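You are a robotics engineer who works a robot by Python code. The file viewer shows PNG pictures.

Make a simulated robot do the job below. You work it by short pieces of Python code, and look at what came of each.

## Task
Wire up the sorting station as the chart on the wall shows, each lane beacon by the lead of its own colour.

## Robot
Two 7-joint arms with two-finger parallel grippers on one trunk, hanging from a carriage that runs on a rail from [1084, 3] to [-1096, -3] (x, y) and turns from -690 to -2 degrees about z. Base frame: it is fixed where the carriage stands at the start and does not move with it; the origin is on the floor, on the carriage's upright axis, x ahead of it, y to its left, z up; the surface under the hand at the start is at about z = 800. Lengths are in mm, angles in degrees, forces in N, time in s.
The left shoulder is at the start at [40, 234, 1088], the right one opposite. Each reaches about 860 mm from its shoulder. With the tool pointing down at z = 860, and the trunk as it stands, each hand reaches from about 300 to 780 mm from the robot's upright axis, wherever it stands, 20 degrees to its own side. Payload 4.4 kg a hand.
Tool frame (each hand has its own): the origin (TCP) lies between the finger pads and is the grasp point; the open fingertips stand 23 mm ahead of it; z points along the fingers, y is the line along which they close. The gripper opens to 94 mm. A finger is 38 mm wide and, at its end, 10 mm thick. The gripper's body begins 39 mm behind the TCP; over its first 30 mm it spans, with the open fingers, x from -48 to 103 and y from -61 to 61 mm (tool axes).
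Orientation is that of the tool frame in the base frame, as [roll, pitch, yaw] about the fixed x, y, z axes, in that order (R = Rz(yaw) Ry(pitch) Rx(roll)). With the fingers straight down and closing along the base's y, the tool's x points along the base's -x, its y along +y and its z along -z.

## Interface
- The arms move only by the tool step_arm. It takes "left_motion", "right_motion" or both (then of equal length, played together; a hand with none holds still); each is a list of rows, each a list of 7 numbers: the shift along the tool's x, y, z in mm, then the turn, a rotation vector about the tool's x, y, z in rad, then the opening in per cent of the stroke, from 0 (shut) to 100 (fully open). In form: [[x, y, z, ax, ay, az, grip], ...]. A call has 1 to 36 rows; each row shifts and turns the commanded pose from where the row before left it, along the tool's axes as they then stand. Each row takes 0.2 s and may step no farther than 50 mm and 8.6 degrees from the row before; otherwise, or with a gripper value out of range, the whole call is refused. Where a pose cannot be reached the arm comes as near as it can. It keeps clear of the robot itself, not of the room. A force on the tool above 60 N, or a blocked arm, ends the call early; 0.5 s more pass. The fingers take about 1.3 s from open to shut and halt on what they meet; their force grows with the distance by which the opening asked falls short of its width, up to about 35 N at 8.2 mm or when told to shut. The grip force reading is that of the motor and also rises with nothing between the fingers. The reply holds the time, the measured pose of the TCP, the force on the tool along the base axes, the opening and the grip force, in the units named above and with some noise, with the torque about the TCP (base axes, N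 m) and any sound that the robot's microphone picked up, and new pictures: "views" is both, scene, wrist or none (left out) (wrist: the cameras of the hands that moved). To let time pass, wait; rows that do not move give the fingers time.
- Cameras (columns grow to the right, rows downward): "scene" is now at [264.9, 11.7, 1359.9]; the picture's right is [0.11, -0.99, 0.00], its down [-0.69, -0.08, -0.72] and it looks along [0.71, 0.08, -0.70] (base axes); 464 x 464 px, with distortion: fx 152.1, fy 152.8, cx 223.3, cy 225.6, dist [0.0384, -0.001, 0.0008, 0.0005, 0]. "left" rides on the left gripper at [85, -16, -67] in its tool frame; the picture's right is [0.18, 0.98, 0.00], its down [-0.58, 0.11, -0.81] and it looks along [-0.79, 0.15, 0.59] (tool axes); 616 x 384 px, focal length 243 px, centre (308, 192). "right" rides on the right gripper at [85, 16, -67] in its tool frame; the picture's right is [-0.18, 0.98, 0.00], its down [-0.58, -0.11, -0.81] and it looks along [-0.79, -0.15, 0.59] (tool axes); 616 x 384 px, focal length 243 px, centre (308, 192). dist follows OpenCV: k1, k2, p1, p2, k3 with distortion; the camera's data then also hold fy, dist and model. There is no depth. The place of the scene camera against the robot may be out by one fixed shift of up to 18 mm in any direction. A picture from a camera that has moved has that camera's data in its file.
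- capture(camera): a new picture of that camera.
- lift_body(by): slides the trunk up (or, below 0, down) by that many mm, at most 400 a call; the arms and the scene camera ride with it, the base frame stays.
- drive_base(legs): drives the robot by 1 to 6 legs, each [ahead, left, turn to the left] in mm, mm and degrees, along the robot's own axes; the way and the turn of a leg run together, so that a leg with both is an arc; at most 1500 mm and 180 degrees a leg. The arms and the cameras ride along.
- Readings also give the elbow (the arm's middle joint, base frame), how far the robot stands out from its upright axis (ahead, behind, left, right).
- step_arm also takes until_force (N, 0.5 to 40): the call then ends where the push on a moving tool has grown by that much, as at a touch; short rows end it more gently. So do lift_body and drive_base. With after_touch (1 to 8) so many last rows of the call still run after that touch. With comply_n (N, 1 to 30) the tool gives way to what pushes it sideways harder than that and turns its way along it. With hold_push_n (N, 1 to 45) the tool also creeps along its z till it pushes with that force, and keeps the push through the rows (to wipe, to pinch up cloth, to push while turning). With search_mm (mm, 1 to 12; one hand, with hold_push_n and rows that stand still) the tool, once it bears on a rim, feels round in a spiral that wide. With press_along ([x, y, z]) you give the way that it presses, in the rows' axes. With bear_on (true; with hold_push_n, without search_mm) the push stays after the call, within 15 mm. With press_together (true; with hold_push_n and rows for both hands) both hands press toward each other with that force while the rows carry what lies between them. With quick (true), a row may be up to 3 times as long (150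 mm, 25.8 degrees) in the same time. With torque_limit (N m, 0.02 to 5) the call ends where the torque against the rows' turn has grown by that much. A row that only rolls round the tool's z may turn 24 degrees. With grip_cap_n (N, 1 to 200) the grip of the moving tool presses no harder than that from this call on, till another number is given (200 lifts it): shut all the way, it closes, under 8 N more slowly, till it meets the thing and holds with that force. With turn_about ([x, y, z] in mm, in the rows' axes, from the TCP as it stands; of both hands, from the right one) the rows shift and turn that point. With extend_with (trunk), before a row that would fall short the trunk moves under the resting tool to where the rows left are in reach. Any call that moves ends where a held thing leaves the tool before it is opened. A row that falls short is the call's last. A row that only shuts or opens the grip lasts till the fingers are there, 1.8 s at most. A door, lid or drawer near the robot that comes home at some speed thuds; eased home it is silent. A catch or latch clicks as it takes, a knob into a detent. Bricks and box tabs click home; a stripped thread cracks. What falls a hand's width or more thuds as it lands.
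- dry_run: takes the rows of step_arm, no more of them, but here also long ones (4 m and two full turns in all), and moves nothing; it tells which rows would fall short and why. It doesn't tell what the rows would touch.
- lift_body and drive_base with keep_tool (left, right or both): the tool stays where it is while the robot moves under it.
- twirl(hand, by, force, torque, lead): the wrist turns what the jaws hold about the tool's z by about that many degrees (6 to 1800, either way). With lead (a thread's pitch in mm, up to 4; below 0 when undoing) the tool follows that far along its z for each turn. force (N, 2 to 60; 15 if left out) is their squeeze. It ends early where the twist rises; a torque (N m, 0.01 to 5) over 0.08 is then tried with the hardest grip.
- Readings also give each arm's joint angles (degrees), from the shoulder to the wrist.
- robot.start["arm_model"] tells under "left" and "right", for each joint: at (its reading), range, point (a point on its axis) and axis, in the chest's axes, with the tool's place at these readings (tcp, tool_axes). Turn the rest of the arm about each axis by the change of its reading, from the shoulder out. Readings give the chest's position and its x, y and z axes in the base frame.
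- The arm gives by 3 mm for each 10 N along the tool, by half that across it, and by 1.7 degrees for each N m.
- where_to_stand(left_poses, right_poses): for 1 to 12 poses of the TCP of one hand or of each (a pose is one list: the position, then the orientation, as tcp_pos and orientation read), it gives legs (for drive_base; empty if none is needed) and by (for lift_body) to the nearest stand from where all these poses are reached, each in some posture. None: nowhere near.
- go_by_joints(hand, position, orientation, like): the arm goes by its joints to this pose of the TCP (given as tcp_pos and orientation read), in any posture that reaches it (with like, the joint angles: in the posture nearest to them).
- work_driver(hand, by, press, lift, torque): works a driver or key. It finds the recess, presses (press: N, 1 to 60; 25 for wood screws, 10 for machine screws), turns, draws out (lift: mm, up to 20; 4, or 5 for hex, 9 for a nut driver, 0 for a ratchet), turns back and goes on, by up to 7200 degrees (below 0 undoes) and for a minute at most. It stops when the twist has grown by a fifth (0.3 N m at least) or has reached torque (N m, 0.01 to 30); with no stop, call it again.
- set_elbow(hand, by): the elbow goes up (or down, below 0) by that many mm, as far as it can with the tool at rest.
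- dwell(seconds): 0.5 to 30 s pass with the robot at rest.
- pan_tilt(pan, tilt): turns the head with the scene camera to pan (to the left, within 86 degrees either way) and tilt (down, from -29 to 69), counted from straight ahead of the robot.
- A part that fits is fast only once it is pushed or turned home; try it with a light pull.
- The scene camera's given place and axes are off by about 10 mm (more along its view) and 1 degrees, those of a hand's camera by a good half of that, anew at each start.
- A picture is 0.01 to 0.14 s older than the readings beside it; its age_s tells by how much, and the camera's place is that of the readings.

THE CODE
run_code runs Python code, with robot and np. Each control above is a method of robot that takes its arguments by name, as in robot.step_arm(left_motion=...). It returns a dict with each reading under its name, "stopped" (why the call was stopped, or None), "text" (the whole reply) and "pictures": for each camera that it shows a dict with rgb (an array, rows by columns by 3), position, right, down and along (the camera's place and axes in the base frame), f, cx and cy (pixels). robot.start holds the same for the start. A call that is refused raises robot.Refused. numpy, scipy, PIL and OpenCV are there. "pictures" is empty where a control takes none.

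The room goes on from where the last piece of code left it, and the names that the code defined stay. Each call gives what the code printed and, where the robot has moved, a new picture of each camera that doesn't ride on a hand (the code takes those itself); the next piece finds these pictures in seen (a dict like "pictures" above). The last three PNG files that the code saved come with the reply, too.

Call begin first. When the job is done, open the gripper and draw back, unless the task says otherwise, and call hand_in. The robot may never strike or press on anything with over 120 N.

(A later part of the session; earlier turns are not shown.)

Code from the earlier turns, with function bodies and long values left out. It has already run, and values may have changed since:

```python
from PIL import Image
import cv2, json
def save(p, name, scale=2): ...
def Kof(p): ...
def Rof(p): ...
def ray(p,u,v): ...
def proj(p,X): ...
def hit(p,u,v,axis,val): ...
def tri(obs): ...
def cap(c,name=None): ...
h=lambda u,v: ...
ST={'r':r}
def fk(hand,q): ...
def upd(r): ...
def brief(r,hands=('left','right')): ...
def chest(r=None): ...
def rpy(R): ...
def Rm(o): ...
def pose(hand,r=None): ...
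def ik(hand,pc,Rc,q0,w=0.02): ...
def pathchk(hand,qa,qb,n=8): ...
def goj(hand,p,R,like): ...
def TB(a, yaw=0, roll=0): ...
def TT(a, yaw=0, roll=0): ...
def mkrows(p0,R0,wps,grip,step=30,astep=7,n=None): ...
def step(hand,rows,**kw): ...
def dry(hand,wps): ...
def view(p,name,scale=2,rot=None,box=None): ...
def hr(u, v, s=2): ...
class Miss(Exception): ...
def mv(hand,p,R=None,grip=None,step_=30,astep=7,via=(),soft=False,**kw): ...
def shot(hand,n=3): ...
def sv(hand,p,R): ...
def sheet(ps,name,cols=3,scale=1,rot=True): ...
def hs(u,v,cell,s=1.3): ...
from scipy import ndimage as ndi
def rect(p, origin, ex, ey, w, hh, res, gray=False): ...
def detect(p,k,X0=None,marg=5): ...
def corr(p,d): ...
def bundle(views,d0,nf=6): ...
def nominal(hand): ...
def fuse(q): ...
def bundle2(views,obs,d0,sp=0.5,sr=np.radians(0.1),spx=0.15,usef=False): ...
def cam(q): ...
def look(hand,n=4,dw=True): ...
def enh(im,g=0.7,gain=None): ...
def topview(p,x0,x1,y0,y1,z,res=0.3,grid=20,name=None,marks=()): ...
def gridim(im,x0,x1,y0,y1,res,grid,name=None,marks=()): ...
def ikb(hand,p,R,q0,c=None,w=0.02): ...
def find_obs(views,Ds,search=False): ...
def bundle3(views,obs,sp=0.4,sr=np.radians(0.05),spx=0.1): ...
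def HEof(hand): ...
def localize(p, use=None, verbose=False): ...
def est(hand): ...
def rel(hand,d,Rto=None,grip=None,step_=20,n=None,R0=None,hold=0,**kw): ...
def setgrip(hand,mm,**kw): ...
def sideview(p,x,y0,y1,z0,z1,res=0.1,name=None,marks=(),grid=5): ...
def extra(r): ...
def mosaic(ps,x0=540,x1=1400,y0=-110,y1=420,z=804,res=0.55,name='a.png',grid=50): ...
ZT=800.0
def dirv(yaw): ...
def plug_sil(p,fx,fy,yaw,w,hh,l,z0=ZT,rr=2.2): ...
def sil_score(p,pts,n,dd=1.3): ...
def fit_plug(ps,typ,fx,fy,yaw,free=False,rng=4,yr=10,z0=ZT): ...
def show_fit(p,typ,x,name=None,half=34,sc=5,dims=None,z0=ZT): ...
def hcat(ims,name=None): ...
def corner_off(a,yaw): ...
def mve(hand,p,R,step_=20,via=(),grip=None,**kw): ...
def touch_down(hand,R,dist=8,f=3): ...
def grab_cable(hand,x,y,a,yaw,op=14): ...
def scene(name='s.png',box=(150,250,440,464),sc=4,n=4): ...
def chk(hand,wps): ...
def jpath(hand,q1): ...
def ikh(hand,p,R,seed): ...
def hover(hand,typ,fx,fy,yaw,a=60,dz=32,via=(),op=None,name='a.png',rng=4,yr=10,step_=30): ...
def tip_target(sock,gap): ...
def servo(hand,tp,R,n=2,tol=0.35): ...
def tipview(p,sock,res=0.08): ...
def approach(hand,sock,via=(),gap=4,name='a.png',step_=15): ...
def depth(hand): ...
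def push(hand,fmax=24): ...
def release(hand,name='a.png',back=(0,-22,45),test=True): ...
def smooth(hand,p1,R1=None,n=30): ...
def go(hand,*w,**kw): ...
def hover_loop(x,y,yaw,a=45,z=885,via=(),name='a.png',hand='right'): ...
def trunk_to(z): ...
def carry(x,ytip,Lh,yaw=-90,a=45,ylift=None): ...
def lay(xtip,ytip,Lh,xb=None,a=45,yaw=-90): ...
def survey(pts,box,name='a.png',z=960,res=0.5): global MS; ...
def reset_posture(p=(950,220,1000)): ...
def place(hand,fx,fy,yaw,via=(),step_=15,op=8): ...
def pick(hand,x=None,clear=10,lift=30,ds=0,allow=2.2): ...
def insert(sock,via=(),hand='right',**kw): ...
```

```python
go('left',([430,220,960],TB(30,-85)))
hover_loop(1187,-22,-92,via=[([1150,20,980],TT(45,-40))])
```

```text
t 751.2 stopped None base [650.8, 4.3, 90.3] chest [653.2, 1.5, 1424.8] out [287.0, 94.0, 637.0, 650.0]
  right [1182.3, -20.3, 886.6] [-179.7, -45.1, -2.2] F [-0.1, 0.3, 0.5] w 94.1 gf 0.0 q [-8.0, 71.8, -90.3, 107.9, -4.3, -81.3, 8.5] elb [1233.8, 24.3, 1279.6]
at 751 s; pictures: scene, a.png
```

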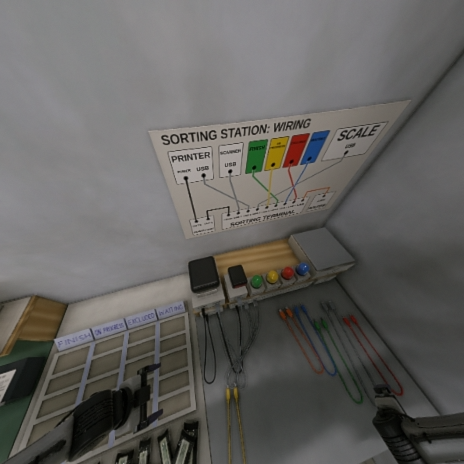

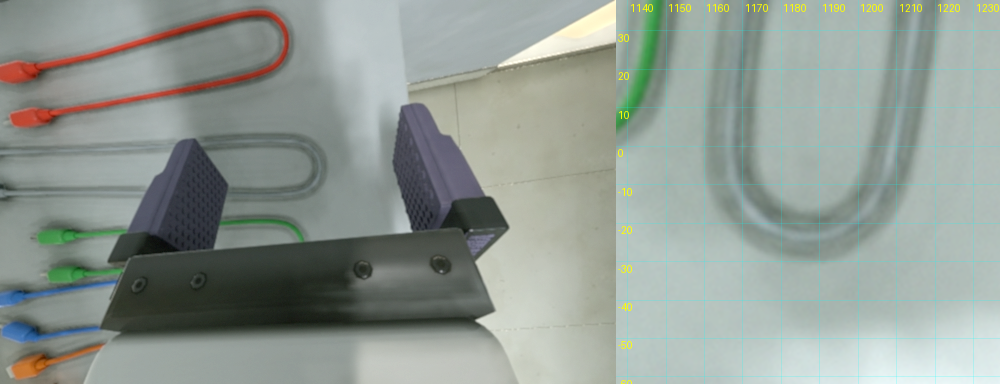

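```python
def carry(x,ytip,Lh,yaw=-90,a=45,d=(3,90),mid=None):
    p0,R0=pose('right')
    ztop=ZT+30+Lh+32
    smooth('right',[p0[0]+d[0],p0[1]+d[1],ztop-175],n=22); trunk_to(1602); print('w',ST['r']['right_width'])
    if mid is not None: smooth('right',[mid[0],mid[1],ztop],n=25)
    smooth('right',[x-3,ytip-12,ztop],TT(a,yaw),n=35); upd(robot.dwell(seconds=4))
    print(ST['r']['right_joint angles'],ST['r']['right_width'])
grab_cable('right',1187,-23,45,-92)
carry(907,335,346,yaw=-87,d=(20,170))
a1=look('left',1); view(a1,'a.png',1.5,180)
```

```text
touch True [ 1.29 -0.1   0.22]
width 1.5 35.6 [0.1, -0.1, 1.3]
w 1.5
[71.3, 34.6, -122.1, 120.9, 57.0, -109.1, 7.4] 0.7
at 778 s; pictures: scene, a.png
```

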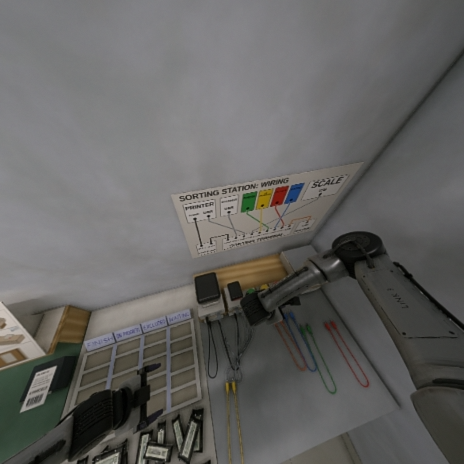

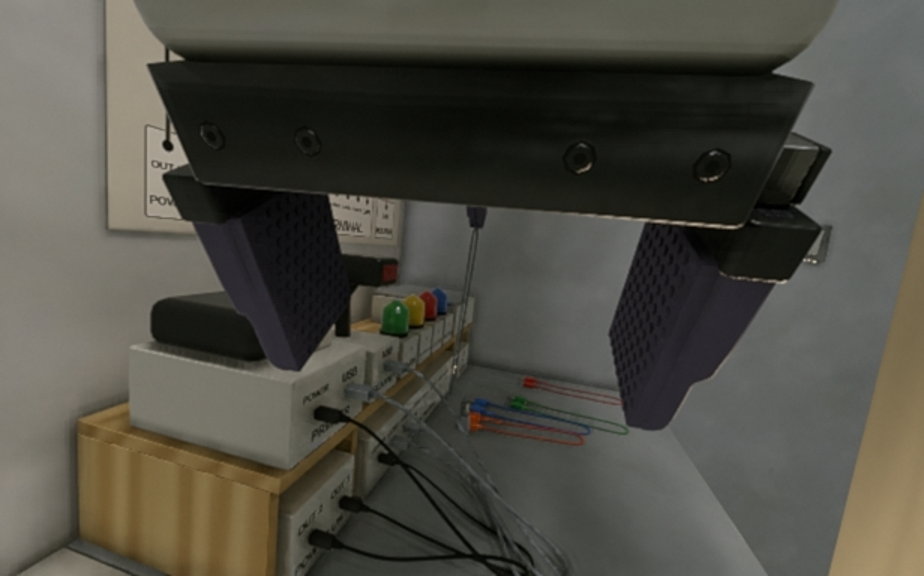

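```python
a1=shot('left',3); a1['tcp'],a1['Rt']=pose('left'); a1=cam(a1)
hcat([Image.fromarray(enh(a1['rgb'][::-1,::-1][130:310,260:360])).resize((450,810),Image.BICUBIC),sideview(a1,907,240,420,790,1210,0.52,grid=20)],'a.png')
```

```text
at 783 s; pictures: a.png
```

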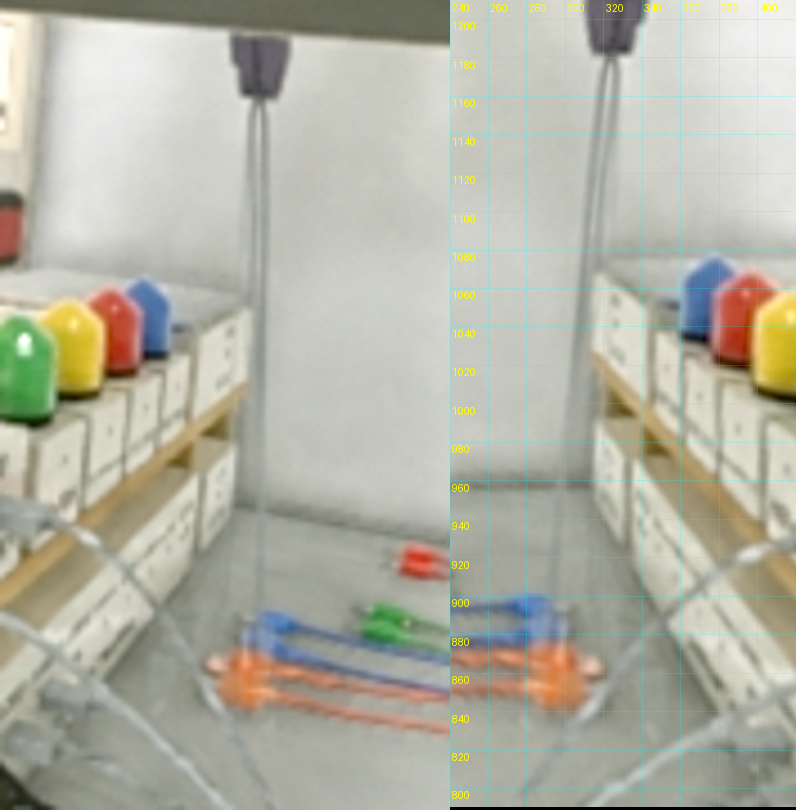

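```python
for i in range(3):
    r=upd(robot.dwell(seconds=3)); print(r['right_width'],r['right_grip_force'],extra(r))
ps=[cap('left') for i in range(3)]
hcat([Image.fromarray(enh(p['rgb'][::-1,::-1][130:310,270:350])).resize((280,630),Image.BICUBIC) for p in ps],'b.png')
```

```text
0.7 35.5 []
0.7 34.9 []
0.7 34.7 []
at 796 s; pictures: scene, b.png
```

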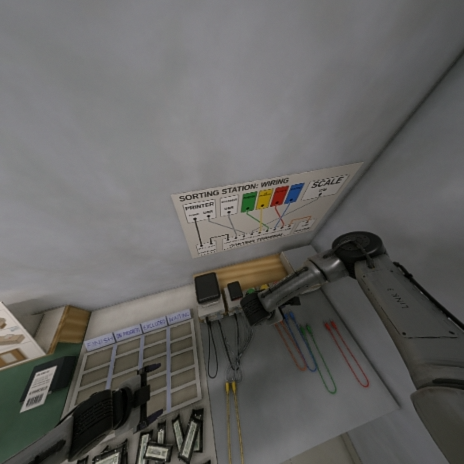

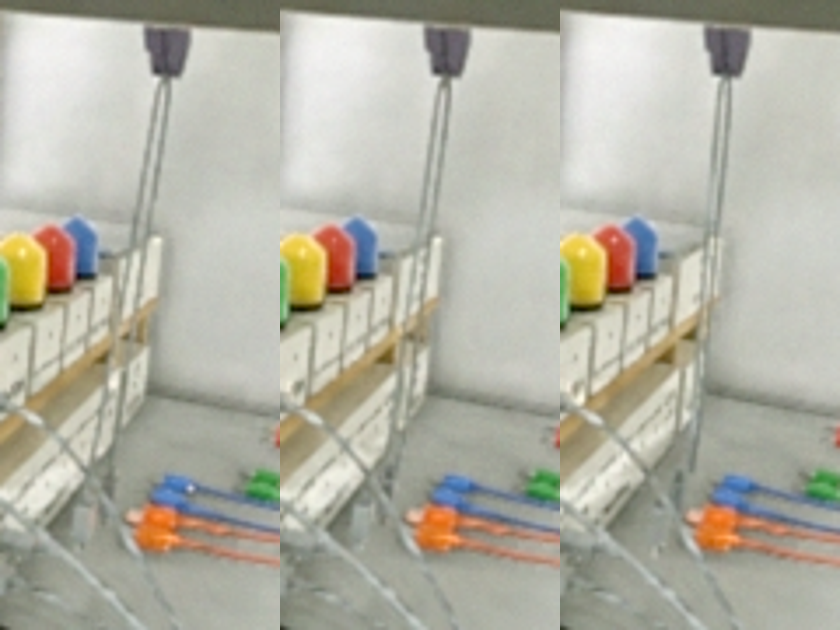

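```python
def lay(xtip,ytip,Lh,xb=None,a=45,yaw=-90):
    R_=TT(a,yaw); xb=xtip if xb is None else xb; z0=ZT+30+Lh; off=-corner_off(a,yaw); off[2]=0
    w=[(np.array([xtip,ytip-12,z0-2])+off,R_),(np.array([xtip,ytip-40,z0-18])+off,R_),(np.array([xtip+(xb-xtip)*.2,ytip-90,z0-62])+off,R_),(np.array([xb,ytip-Lh-5,ZT+33])+off,R_)]
    chk('right',w)
    mv('right',*w[0],step_=2); upd(robot.dwell(seconds=2)); mv('right',*w[2],via=[w[1]],step_=6); mv('right',*w[3],step_=10)
    setgrip('right',14); rel('right',[0,0,70]); print(ST['r']['right_joint angles'])
lay(907,335,346,xb=907,yaw=-87)
go('right',([950,50,980],TT(45,-40)))
survey([(1000,80),(930,240),(1150,220)],(800,1380,-60,410),z=990,res=0.55)
```

```text
[11.6, 19.9, -122.7, 74.6, 18.7, -92.6, 22.0]
[26.3, 62.1, -121.4, 81.1, -64.7, -57.4, -18.0]
at 829 s; pictures: scene, a.png
```

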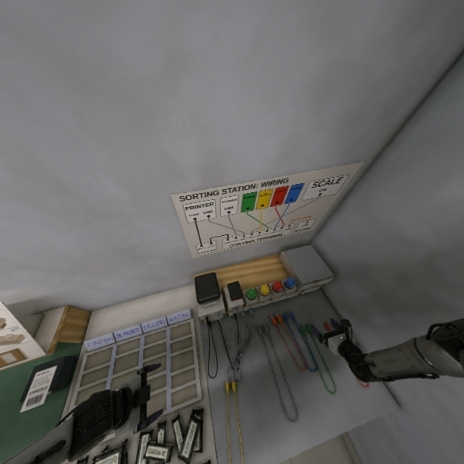

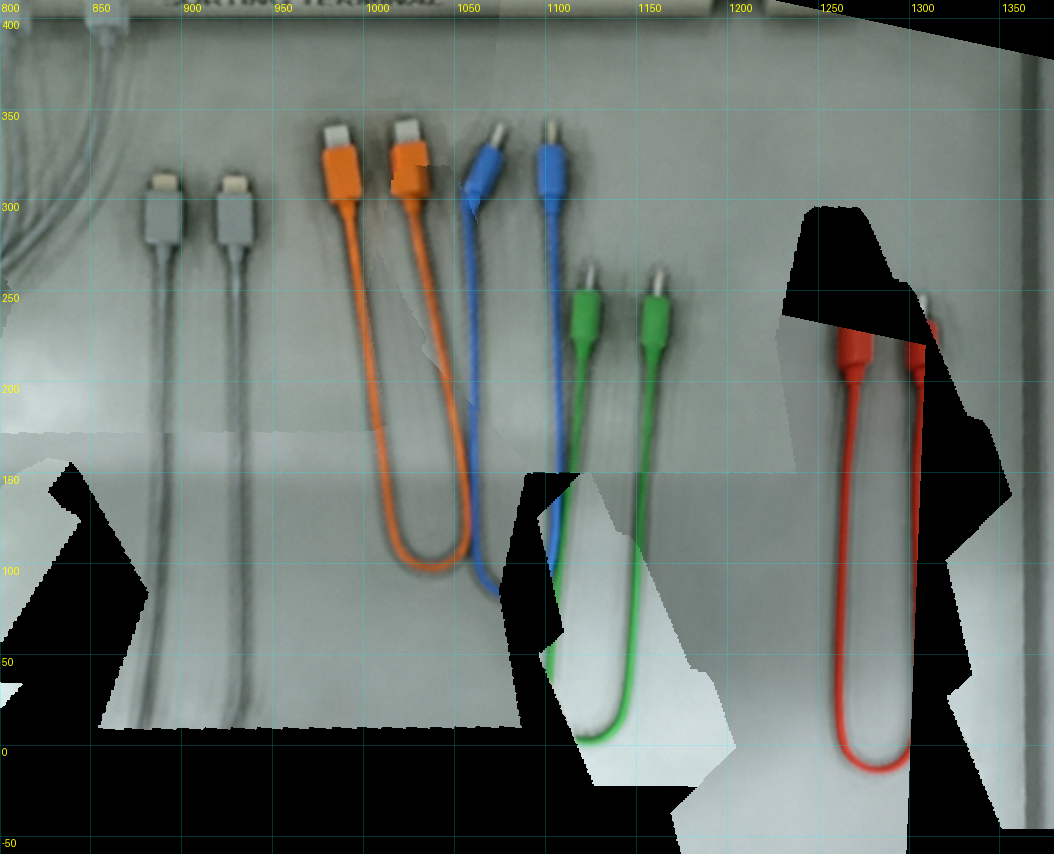

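```python
def carry(x,ytip,Lh,yaw=-90,a=45,d=(3,90),mid=None):
    p0,R0=pose('right'); ztop=ZT+30+Lh+32; dzt=max(0,1602-ST['r']['chest position'][2])
    smooth('right',[p0[0]+d[0],p0[1]+d[1],ztop-dzt],n=32); trunk_to(1602); print('w',ST['r']['right_width'])
    if mid is not None: smooth('right',[mid[0],mid[1],ztop],n=25)
    smooth('right',[x-3,ytip-12,ztop],TT(a,yaw),n=35); upd(robot.dwell(seconds=2))
    print(ST['r']['right_joint angles'],ST['r']['right_width'])
hover_loop(1036,98,-83,via=[([1080,120,960],TT(45,-40))])
```

```text
t 832.9 stopped None base [650.8, 4.3, 90.3] chest [653.5, 2.1, 1601.1] out [287.0, 94.0, 637.0, 501.0]
  right [1030.2, 97.5, 885.9] [-179.8, -45.3, 6.9] F [-0.7, -0.3, -0.1] w 93.8 gf 0.1 q [5.8, 35.9, -93.8, 71.9, 0.1, -80.9, -4.9] elb [1080.8, 76.6, 1282.3]
at 833 s; pictures: scene, a.png
```

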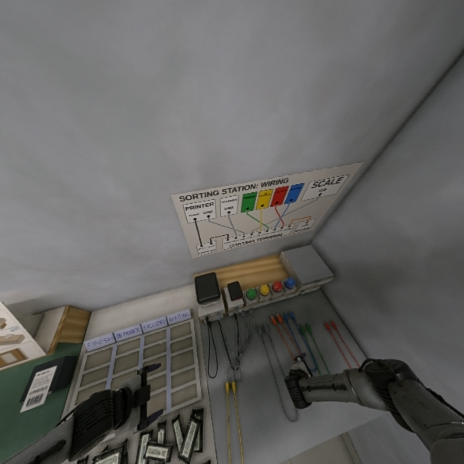

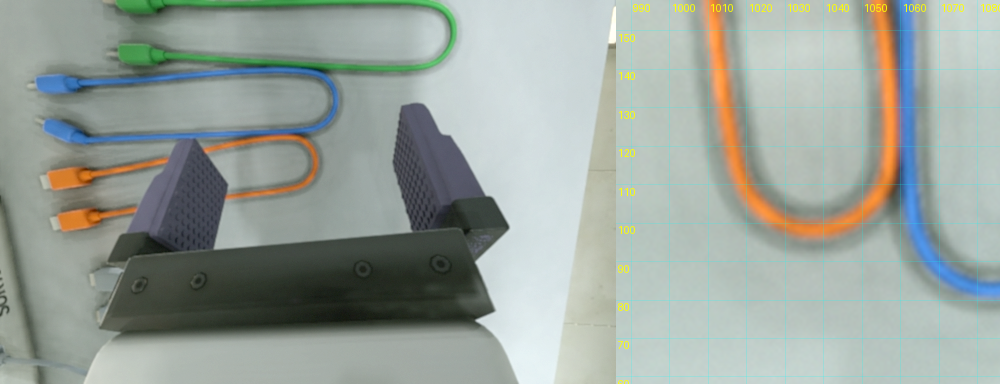

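```python
grab_cable('right',1037.5,98.5,45,-83)
carry(1212,350,247,yaw=-90,d=(-22,190))
a1=cap('left'); 
if ST['r']['right_width']>0.4:
    lay(1212,350,247,xb=1212,yaw=-90)
    go('right',([1180,150,980],TT(45,-40)))
    survey([(1200,110),(1190,240)],(1000,1380,40,410),z=990,res=0.55)
```

```text
touch True [ 1.12 -0.59  1.13]
width 2.1 35.0 [-0.6, -0.2, 0.4]
w 2.1
[28.5, 66.6, -77.8, 94.8, 23.2, -82.0, -36.6] 2.0
[3.4, 49.8, -86.9, 65.8, 3.3, -61.2, -6.6]
[17.7, 64.5, -104.9, 74.6, -74.4, -47.7, -12.6]
at 879 s; pictures: scene, a.png
```

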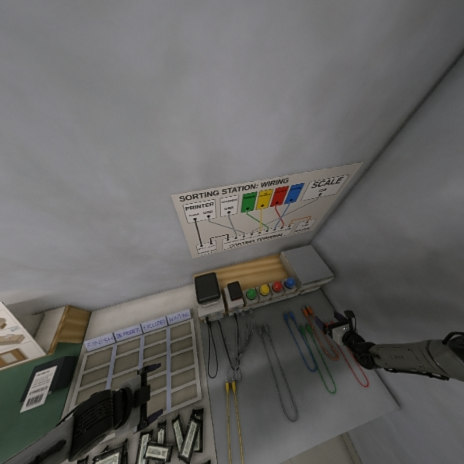

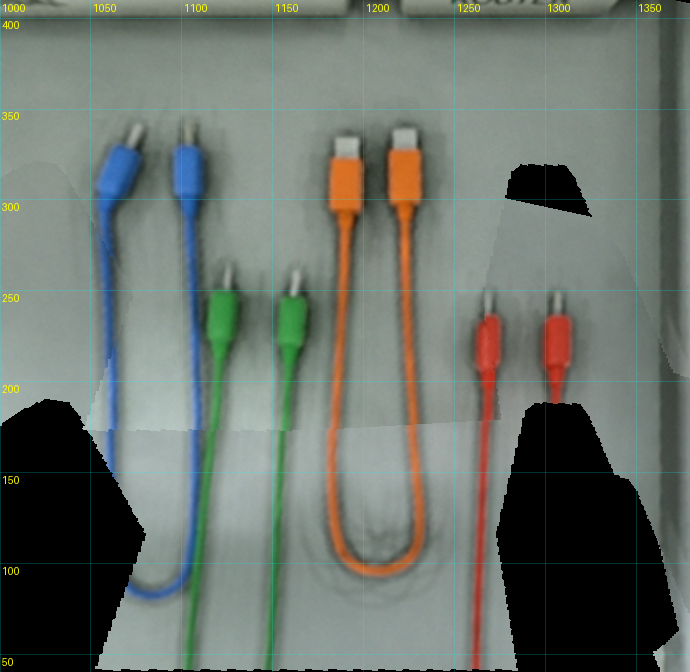

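```python
for a_,yw,y2 in ((45,82,90),(30,-98,-90),(40,-98,-90)):
    via=([800,0,1000],TT(45,40 if yw>0 else -40))
    print(a_,yw,dry('right',[via,([635,-96,885],TT(a_,yw)),([635,-96,830],TT(a_,yw)),([660,-80,1125],TT(a_,yw)),([900,20,1125],TT(a_,y2)),([985,335,1125],TT(a_,y2)),([985,85,833],TT(a_,y2))]))
```

```text
45 82 every row is in reach
30 -98 right hand would fall short: row 12, 13, 14 (row 12: the arm would meet the robot's body; short by 17.0 mm and 5.0 degrees; another posture of the arm reaches the last pose; with extend_with the robot looks for a place from which the rows are in reach)
40 -98 right hand would fall short: row 12, 13, 14, 15 (row 12: the arm would meet the robot's body; short by 47.0 mm and 12.0 degrees; another posture of the arm reaches the last pose; with extend_with the robot looks for a place from which the rows are in reach)
at 879 s; pictures: scene
```

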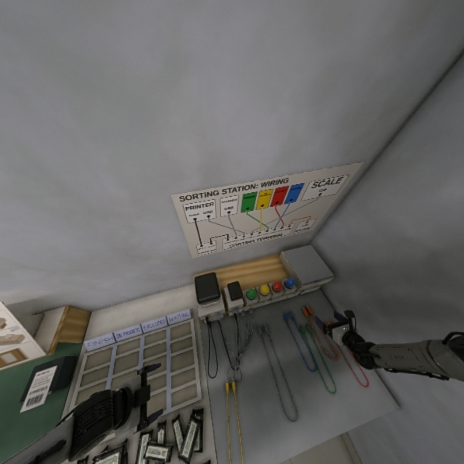

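```python
hover_loop(637,-96,82,via=[([800,0,1000],TT(45,40))])
```

```text
t 885.2 stopped None base [650.8, 4.3, 90.3] chest [653.2, 1.9, 1602.5] out [287.0, 167.0, 637.0, 370.0]
  right [641.3, -97.2, 887.5] [-179.8, -45.2, 171.9] F [-0.1, 0.2, 0.9] w 93.9 gf 0.1 q [1.2, 11.8, -123.7, 61.7, -71.5, -34.2, -84.0] elb [938.0, 36.4, 1230.7]
at 885 s; pictures: scene, a.png
```

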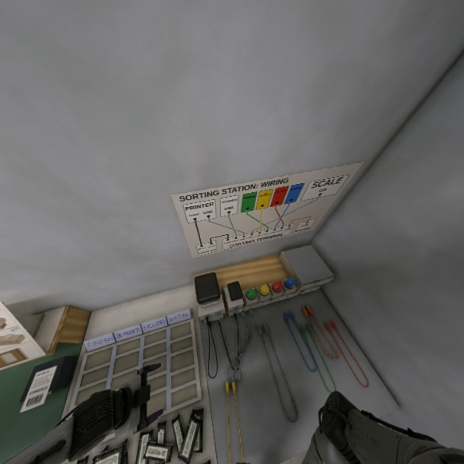

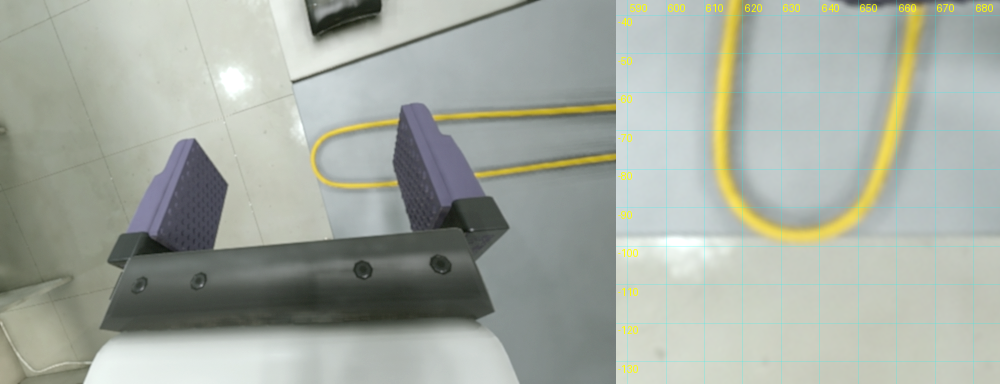

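```python
grab_cable('right',632.5,-97,45,82)
smooth('right',[645,-105,950],n=16)
carry(990,350,260,yaw=90,d=(60,110),mid=(930,40))
a1=cap('left'); view(a1,'a.png',1.5,180)
```

```text
touch True [ 1.02 -0.52  0.29]
width 2.2 35.1 [-0.6, -0.9, 0.1]
w 2.5
Traceback (most recent call last):
  File "code91", line 4, in <module>
    carry(990,350,260,yaw=90,d=(60,110),mid=(930,40))
    ~~~~~^^^^^^^^^^^^^^^^^^^^^^^^^^^^^^^^^^^^^^^^^^^^
  File "code87", line 6, in carry
    smooth('right',[x-3,ytip-12,ztop],TT(a,yaw),n=35); upd(robot.dwell(seconds=2))
    ~~~~~~^^^^^^^^^^^^^^^^^^^^^^^^^^^^^^^^^^^^^^^^^^^
  File "code63", line 8, in smooth
    if 'every row' not in tx: raise Miss(tx)
                              ^^^^^^^^^^^^^^
Miss: right hand would fall short: row 21, 23, 25, 28 (row 21: joint 3, 5 at its end (1 is at the shoulder); short by 9.0 mm and 1.0 degrees; another posture of the arm reaches the last pose; with extend_with the robot looks for a place from which the rows are in reach)
at 909 s; pictures: scene
```

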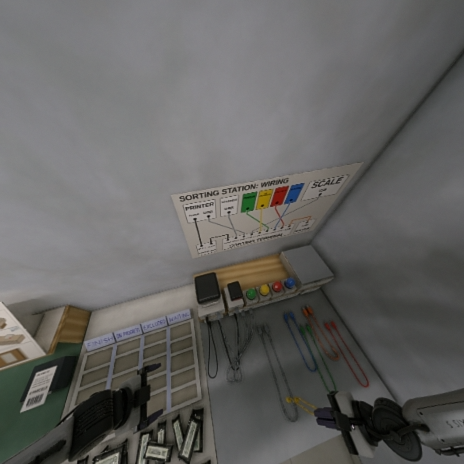

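```python
brief(ST['r'],['right'])
r=upd(robot.set_elbow(hand='right',by=-60)); brief(r,['right'])
for yw in (90,80):
    print(yw,dry('right',[([960,190,1122],TT(45,(82+yw)/2)),([987,338,1122],TT(45,yw)),([990,338,1090],TT(45,yw)),([990,260,1028],TT(45,yw)),([993,85,833],TT(45,yw))]))
```

```text
t 908.3 stopped None base [650.8, 4.3, 90.3] chest [653.2, 1.9, 1602.5] out [287.0, 94.0, 637.0, 666.0]
  right [929.1, 39.6, 1121.1] [-179.8, -44.7, 171.9] F [-0.6, -0.3, 0.6] w 2.5 gf 34.9 q [10.2, 77.4, -105.1, 122.0, -91.2, -11.3, -83.6] elb [1247.9, 56.9, 1493.6]
t 913.7 stopped None base [650.8, 4.3, 90.3] chest [653.9, 1.8, 1601.1] out [287.0, 94.0, 637.0, 666.0]
  right [929.1, 39.6, 1121.2] [-179.8, -44.8, 171.9] F [-0.2, 0.0, -0.5] w 2.2 gf 34.8 q [37.2, 73.3, -136.8, 122.1, -87.7, -20.2, -83.3] elb [1241.7, 105.4, 1484.9]
90 right hand would fall short: row 5, 6, 7 (row 5: joint 3, 5 at its end (1 is at the shoulder); short by 51.0 mm and 2.0 degrees; another posture of the arm reaches the last pose; with extend_with the robot looks for a place from which the rows are in reach)
80 every row is in reach
at 914 s; pictures: scene
```

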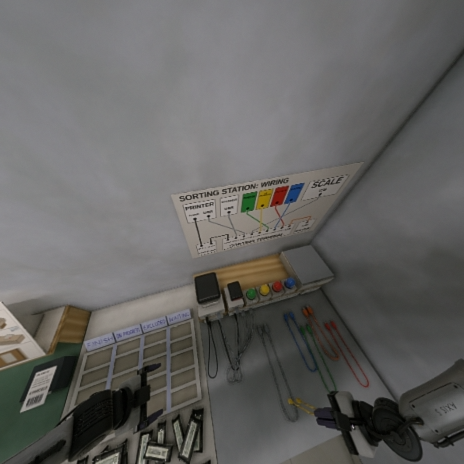

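```python
smooth('right',[990,338,1122],TT(45,76),n=35); upd(robot.dwell(seconds=2)); brief(ST['r'],['right'])
lay(987,350,260,xb=987,yaw=78)
survey([(980,90),(960,240)],(800,1150,0,410),z=990,res=0.55)
```

```text
t 927.1 stopped None base [650.8, 4.3, 90.3] chest [653.8, 1.6, 1602.3] out [379.0, 94.0, 637.0, 635.0]
  right [991.4, 338.6, 1122.1] [-179.7, -44.8, 166.0] F [-0.4, 0.5, 0.1] w 2.2 gf 34.8 q [78.2, 61.3, -147.8, 99.6, -151.9, -19.7, 17.5] elb [1207.2, 230.2, 1536.7]
[15.4, 48.9, -116.4, 66.4, -135.0, -34.7, -20.8]
[-4.2, 50.7, -72.1, 95.7, -55.4, -50.8, -61.1]
at 951 s; pictures: scene, a.png
```

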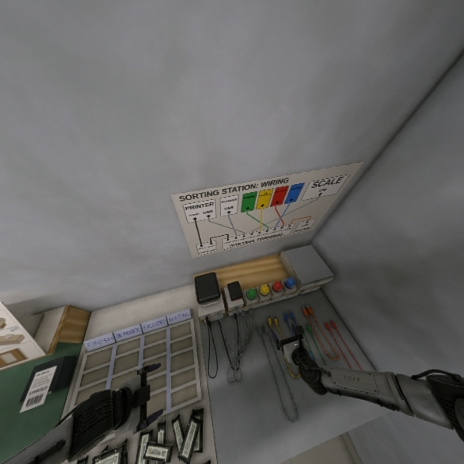

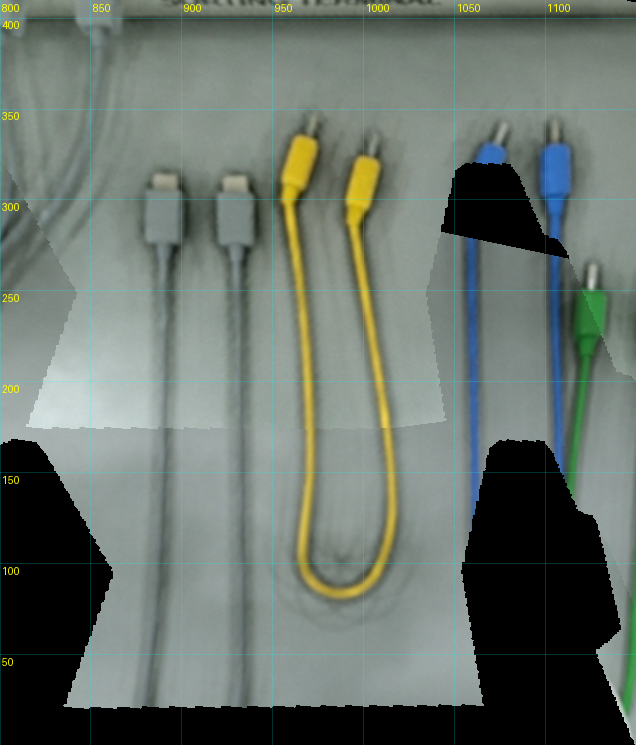

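```python
go('right',([950,220,1175],TT(55))); trunk_to(1427); brief(ST['r'],['right'])
x=hover('right','usb',892,304,0)
```

```text
t 955.5 stopped None base [650.8, 4.3, 90.3] chest [654.4, 3.3, 1425.2] out [287.0, 94.0, 637.0, 644.0]
  right [949.4, 220.5, 1001.1] [179.8, -54.8, 89.8] F [0.0, -0.3, -0.4] w 93.7 gf 0.0 q [-7.9, 68.5, -72.2, 132.8, -50.7, -68.1, -73.8] elb [1228.4, 31.2, 1261.5]
fit [892.4  304.86  -1.78] 0.76 nobs 0
at 958 s; pictures: scene, a.png
```

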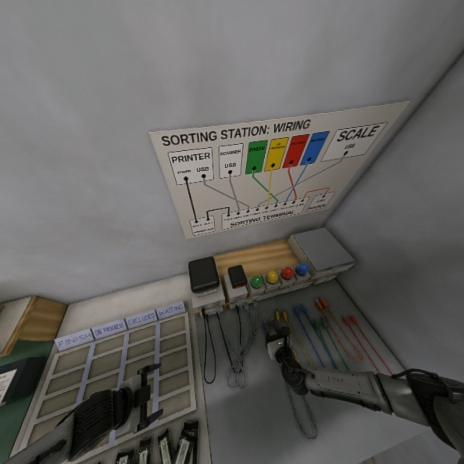

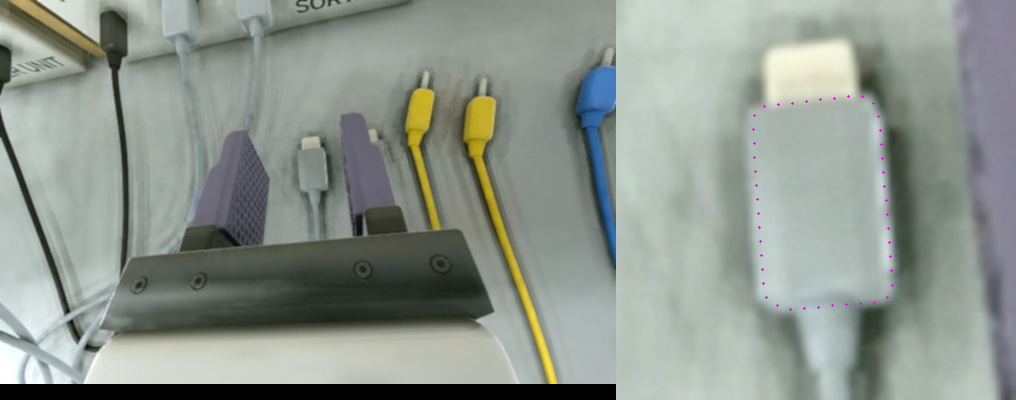

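```python
pick('right',clear=9,ds=-0.8)
place('right',620,10,80,via=[([885,240,940],TT(60,5)),([800,180,960],TT(60,30)),([700,80,930],TT(60,62))])
brief(ST['r'],['right'])
go('right',([760,60,980],TT(55,35)))
survey([(800,30),(950,120),(1150,220)],(560,1380,-100,410),z=1010,res=0.7)
```

```text
touch True [ 1.   -0.38  0.29]
width 16.8 35.0 [0.5, 0.2, 0.4] tcp [ 1.13 -0.41  0.28]
placed True [-0.43  0.36 -0.01]
t 978.6 stopped None base [650.8, 4.3, 90.3] chest [653.7, 1.4, 1425.5] out [287.0, 94.0, 637.0, 492.0]
  right [652.2, 6.1, 868.4] [-179.5, -60.1, 169.5] F [-0.3, 0.5, 0.4] w 25.7 gf 0.0 q [0.6, 34.4, -100.9, 101.9, -68.9, -21.0, -107.2] elb [1073.1, 42.8, 1097.7]
[-18.0, 93.6, -64.1, 118.8, -63.0, -48.7, -34.9]
at 987 s; pictures: scene, a.png
```

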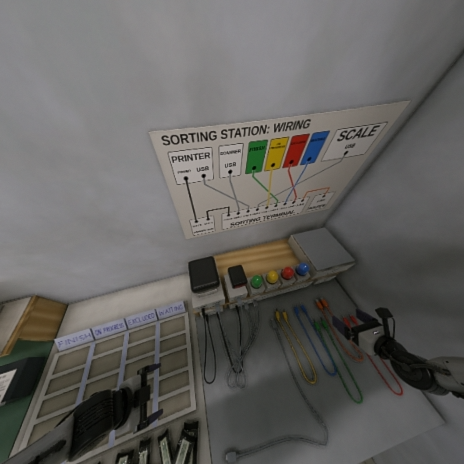

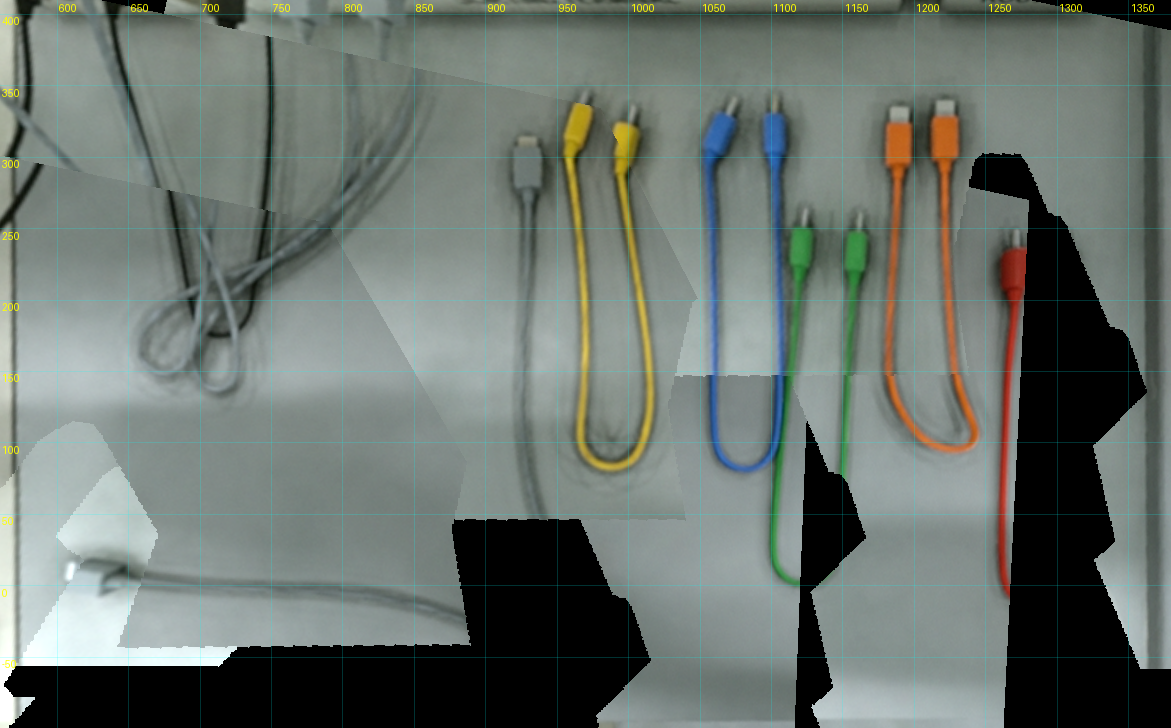

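```python
x=hover('right','usb',931,304,0); brief(ST['r'],['right'])
```

```text
fit [930.82 302.71  -0.16] 0.76 nobs 0
t 989.8 stopped None base [650.8, 4.3, 90.3] chest [653.8, 1.4, 1425.5] out [299.0, 94.0, 637.0, 580.0]
  right [933.9, 273.0, 861.3] [180.0, -60.0, 89.7] F [-0.5, 0.8, -0.3] w 42.3 gf 0.0 q [-6.6, 49.3, -66.2, 101.2, -61.8, -54.8, -64.3] elb [1153.6, 29.3, 1160.0]
at 990 s; pictures: scene, a.png
```

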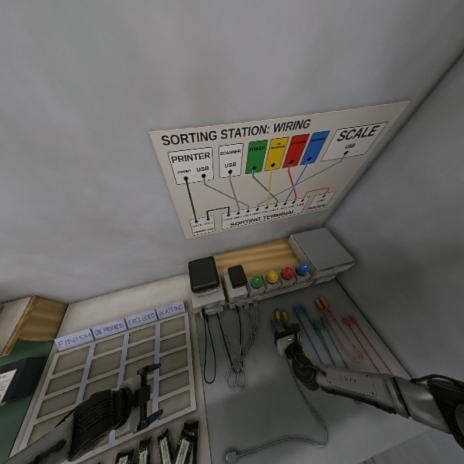

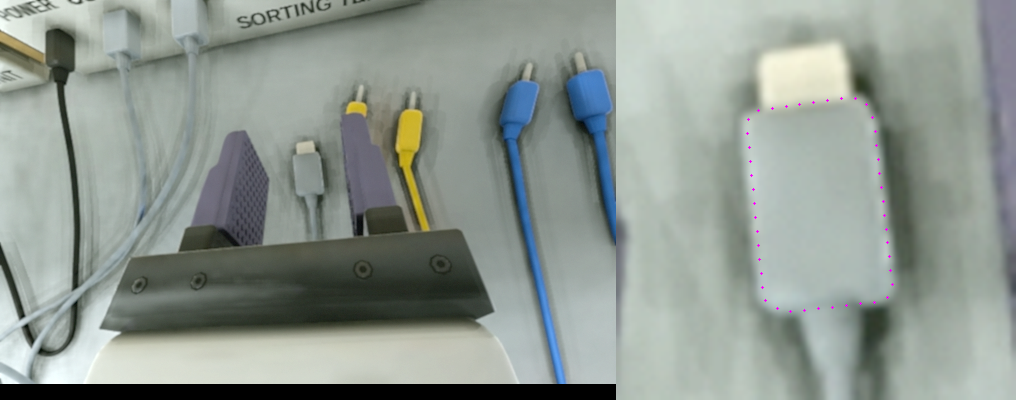

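```python
pick('right',clear=8,ds=-0.5)
insert('USB3',via=[[922,320,866]])
```

```text
touch True [-1.58  0.71  1.49]
width 16.7 34.9 [0.4, -0.1, 0.0] tcp [-1.49  0.64  1.49]
servo err [-0.51  0.08  0.33] nobs 3 ang [ 0.08 -0.02  0.07] F [0.2, 0.5, 0.7] w 16.7
stage1 True depth 2.5 [0.5, -2.2, 0.4] []
   3.2 [0.4, -4.7, -0.1] []
   3.8 [-1.1, -8.0, 4.0] []
   5.1 [0.8, -8.9, 1.8] []
   5.5 [0.5, -12.1, 4.2] []
   9.7 [0.2, -10.7, 2.4] ['heard: snap']
   10.3 [-0.6, -13.6, 0.8] []
snap True
pull test: F [-0.2, 2.5, -3.5] depth 10.3 -> 10.3
[-0.2, -0.3, 0.8]
at 1024 s; pictures: scene, a.png, b.png
```

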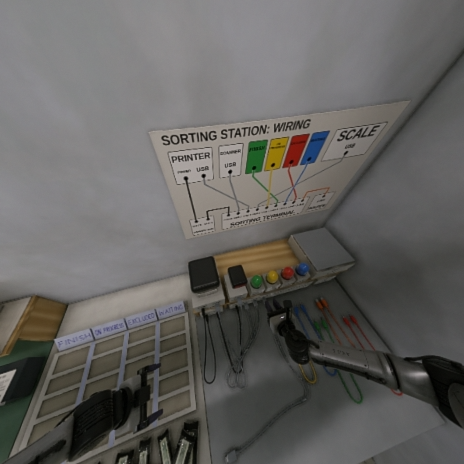

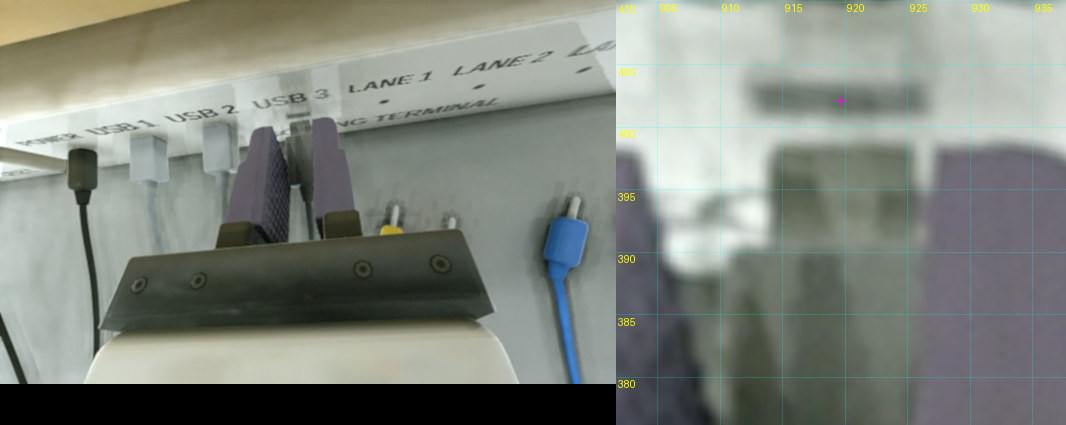

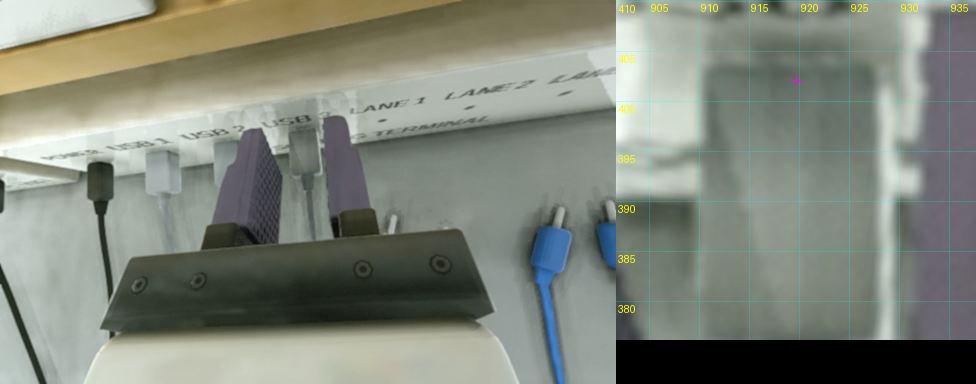

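```python
x=hover('right','jack',970,333,-19,dz=38)
```

```text
fit [970.5  331.52 -17.61] 0.92 nobs 1
at 1026 s; pictures: scene, a.png
```

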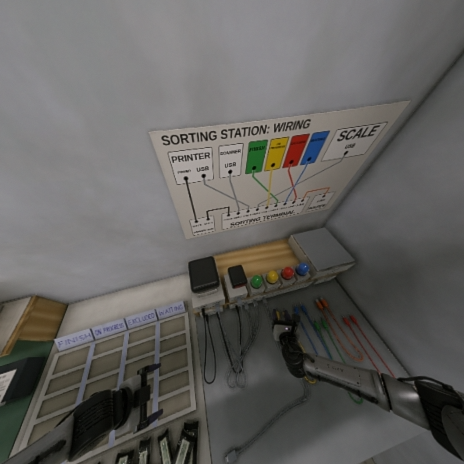

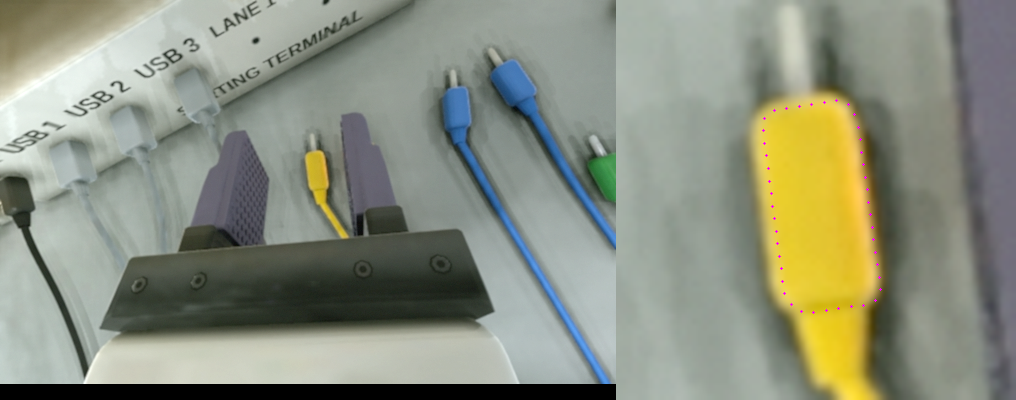

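```python
pick('right',clear=10,ds=-0.7)
p=approach('right','L1',via=[[967,315,866]])
```

```text
touch True [-0.04 -0.59 -0.04]
width 11.8 35.2 [-0.4, -0.2, -0.2] tcp [ 0.06 -0.56 -0.03]
servo err [-0.15  0.01  0.16] nobs 2 ang [-0.06 -0.07  0.03] F [0.1, 1.7, 0.0] w 11.8
at 1039 s; pictures: scene, a.png
```

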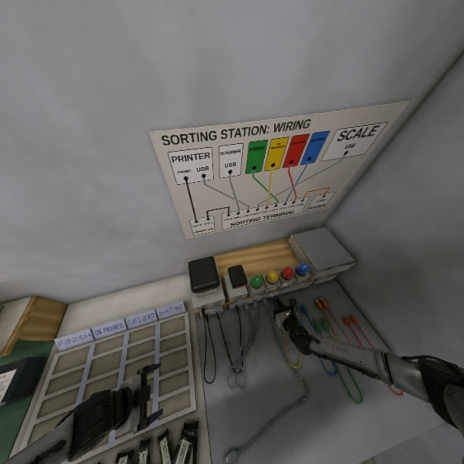

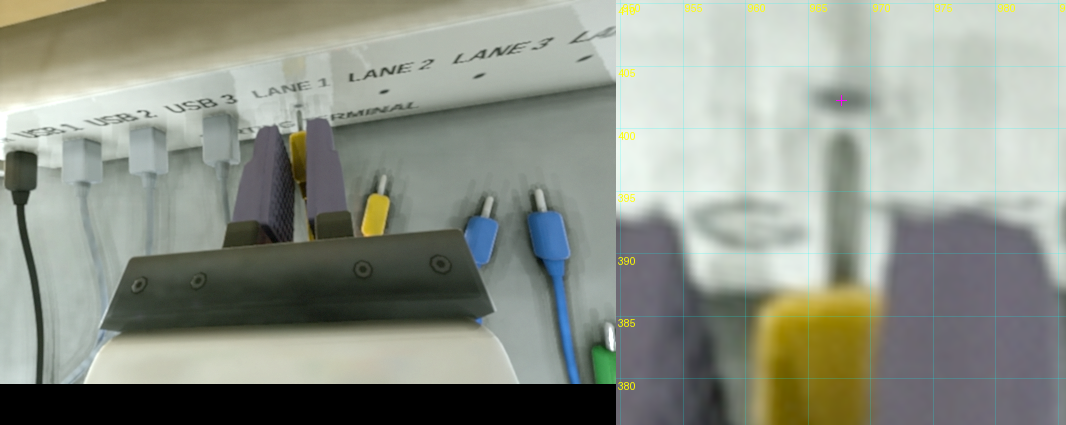

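```python
ok=push('right'); print(ok)
if ok: release('right')
```

```text
stage1 True depth 6.8 [-0.3, -1.5, -3.4] []
   7.2 [0.6, -7.3, 1.3] []
   7.6 [1.5, -8.5, -0.4] []
   8.9 [0.9, -10.4, 1.2] []
   12.8 [0.2, -8.6, 2.4] ['heard: snap']
   12.6 [0.9, -12.4, 0.8] []
   12.6 [2.5, -17.4, 3.0] []
True
pull test: F [-0.7, 2.5, -3.9] depth 12.6 -> 12.3
[-0.2, 0.0, -0.4]
at 1061 s; pictures: scene, a.png
```

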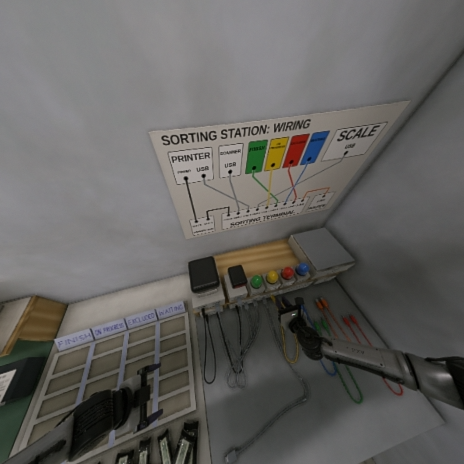

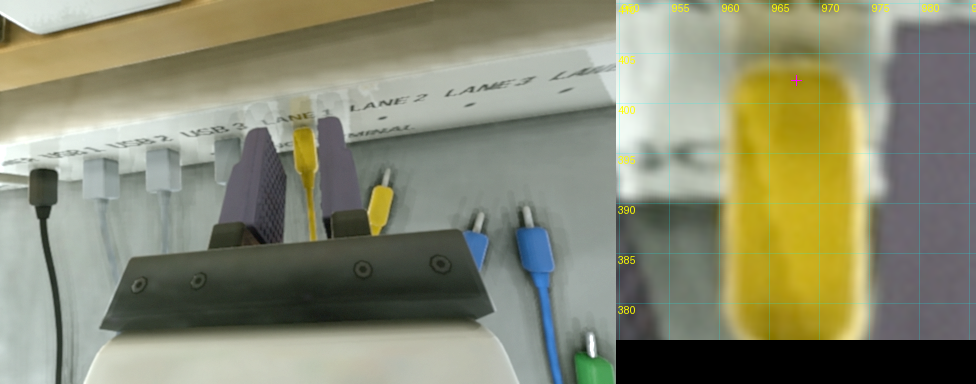

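```python
def colmask(im,c):
    r,g,b=[im[...,i]+1. for i in range(3)]
    return {'yellow':(r>2.0*b)&(g>1.8*b)&(g>0.72*r)&(r>40),'green':(g>1.6*r)&(g>1.5*b),'blue':(b>1.5*g)&(b>2*r),'red':(r>2.6*g)&(r>2.6*b),'orange':(r>1.6*g)&(r>3*b)&(r<3.4*g)}[c]
def find_plugs(p,c,x0,x1,y0,y1,res=0.4):
    im,X=rect(p,[(x0+x1)/2,(y0+y1)/2,808],[1,0,0],[0,1,0],x1-x0,y1-y0,res)
    m=ndi.binary_opening(colmask(np.clip(im,0,255),c),np.ones((1,1))); m=cv2.morphologyEx(m.astype(np.uint8),cv2.MORPH_OPEN,cv2.getStructuringElement(cv2.MORPH_ELLIPSE,(int(10/res),)*2))
    lab,n=ndi.label(m); out=[]
    for i in range(1,n+1):
        Q=X[lab==i][:,:2]; c_=Q.mean(0); v=np.linalg.svd(Q-c_,full_matrices=False)[2][0]; v*=np.sign(v[1])
        out.append((*(c_+v*((Q-c_)@v).max()).round(1),round(np.degrees(np.arctan2(-v[0],v[1])),1),int(len(Q)*res*res)))
    return [tuple(float(v) for v in o) for o in out]
go('right',([1005,320,900],TT(60)),grip=100); p=localize(look('right',2))
c=find_plugs(p,'yellow',980,1060,300,400); print(c)
if len(c)==1: x=hover('right','jack',*c[0][:3],dz=40)
```

```text
[(1017.6, 365.8, -20.0, 430.0)]
fit [1017.93  365.05  -18.83] 0.91 nobs 2
at 1065 s; pictures: scene, a.png
```

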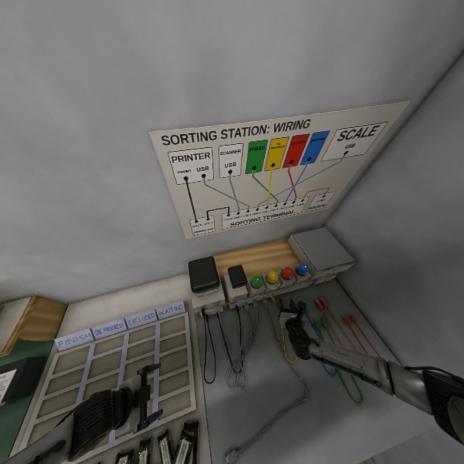

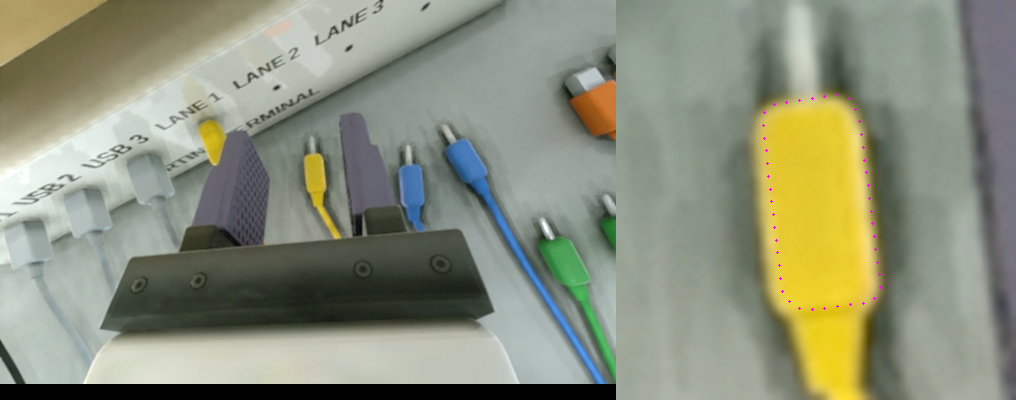

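```python
pick('right',clear=9,ds=-0.7)
insert('YEL',via=[[1005,315,900],[960,310,1002]])
```

```text
touch True [-0.61 -0.    0.17]
width 11.7 35.5 [0.5, 0.6, 0.4] tcp [ 0.54  0.19 -0.31]
servo err [-0.08  0.29 -0.04] nobs 4 ang [-0.04  0.    0.29] F [-0.8, 0.0, -0.4] w 11.7
stage1 True depth 7.0 [-0.9, -1.4, 0.7] []
   8.2 [-1.9, -4.2, 1.5] []
   7.9 [0.2, -8.9, 2.8] []
   9.9 [-0.1, -12.0, 2.4] []
   12.8 [0.7, -9.5, 0.1] ['heard: snap']
   13.6 [0.2, -11.7, 4.0] []
   13.8 [0.4, -15.3, 3.2] []
snap True
pull test: F [0.7, 2.4, -4.6] depth 13.8 -> 13.6
[-0.7, -0.5, 0.8]
at 1101 s; pictures: scene, a.png, b.png
```

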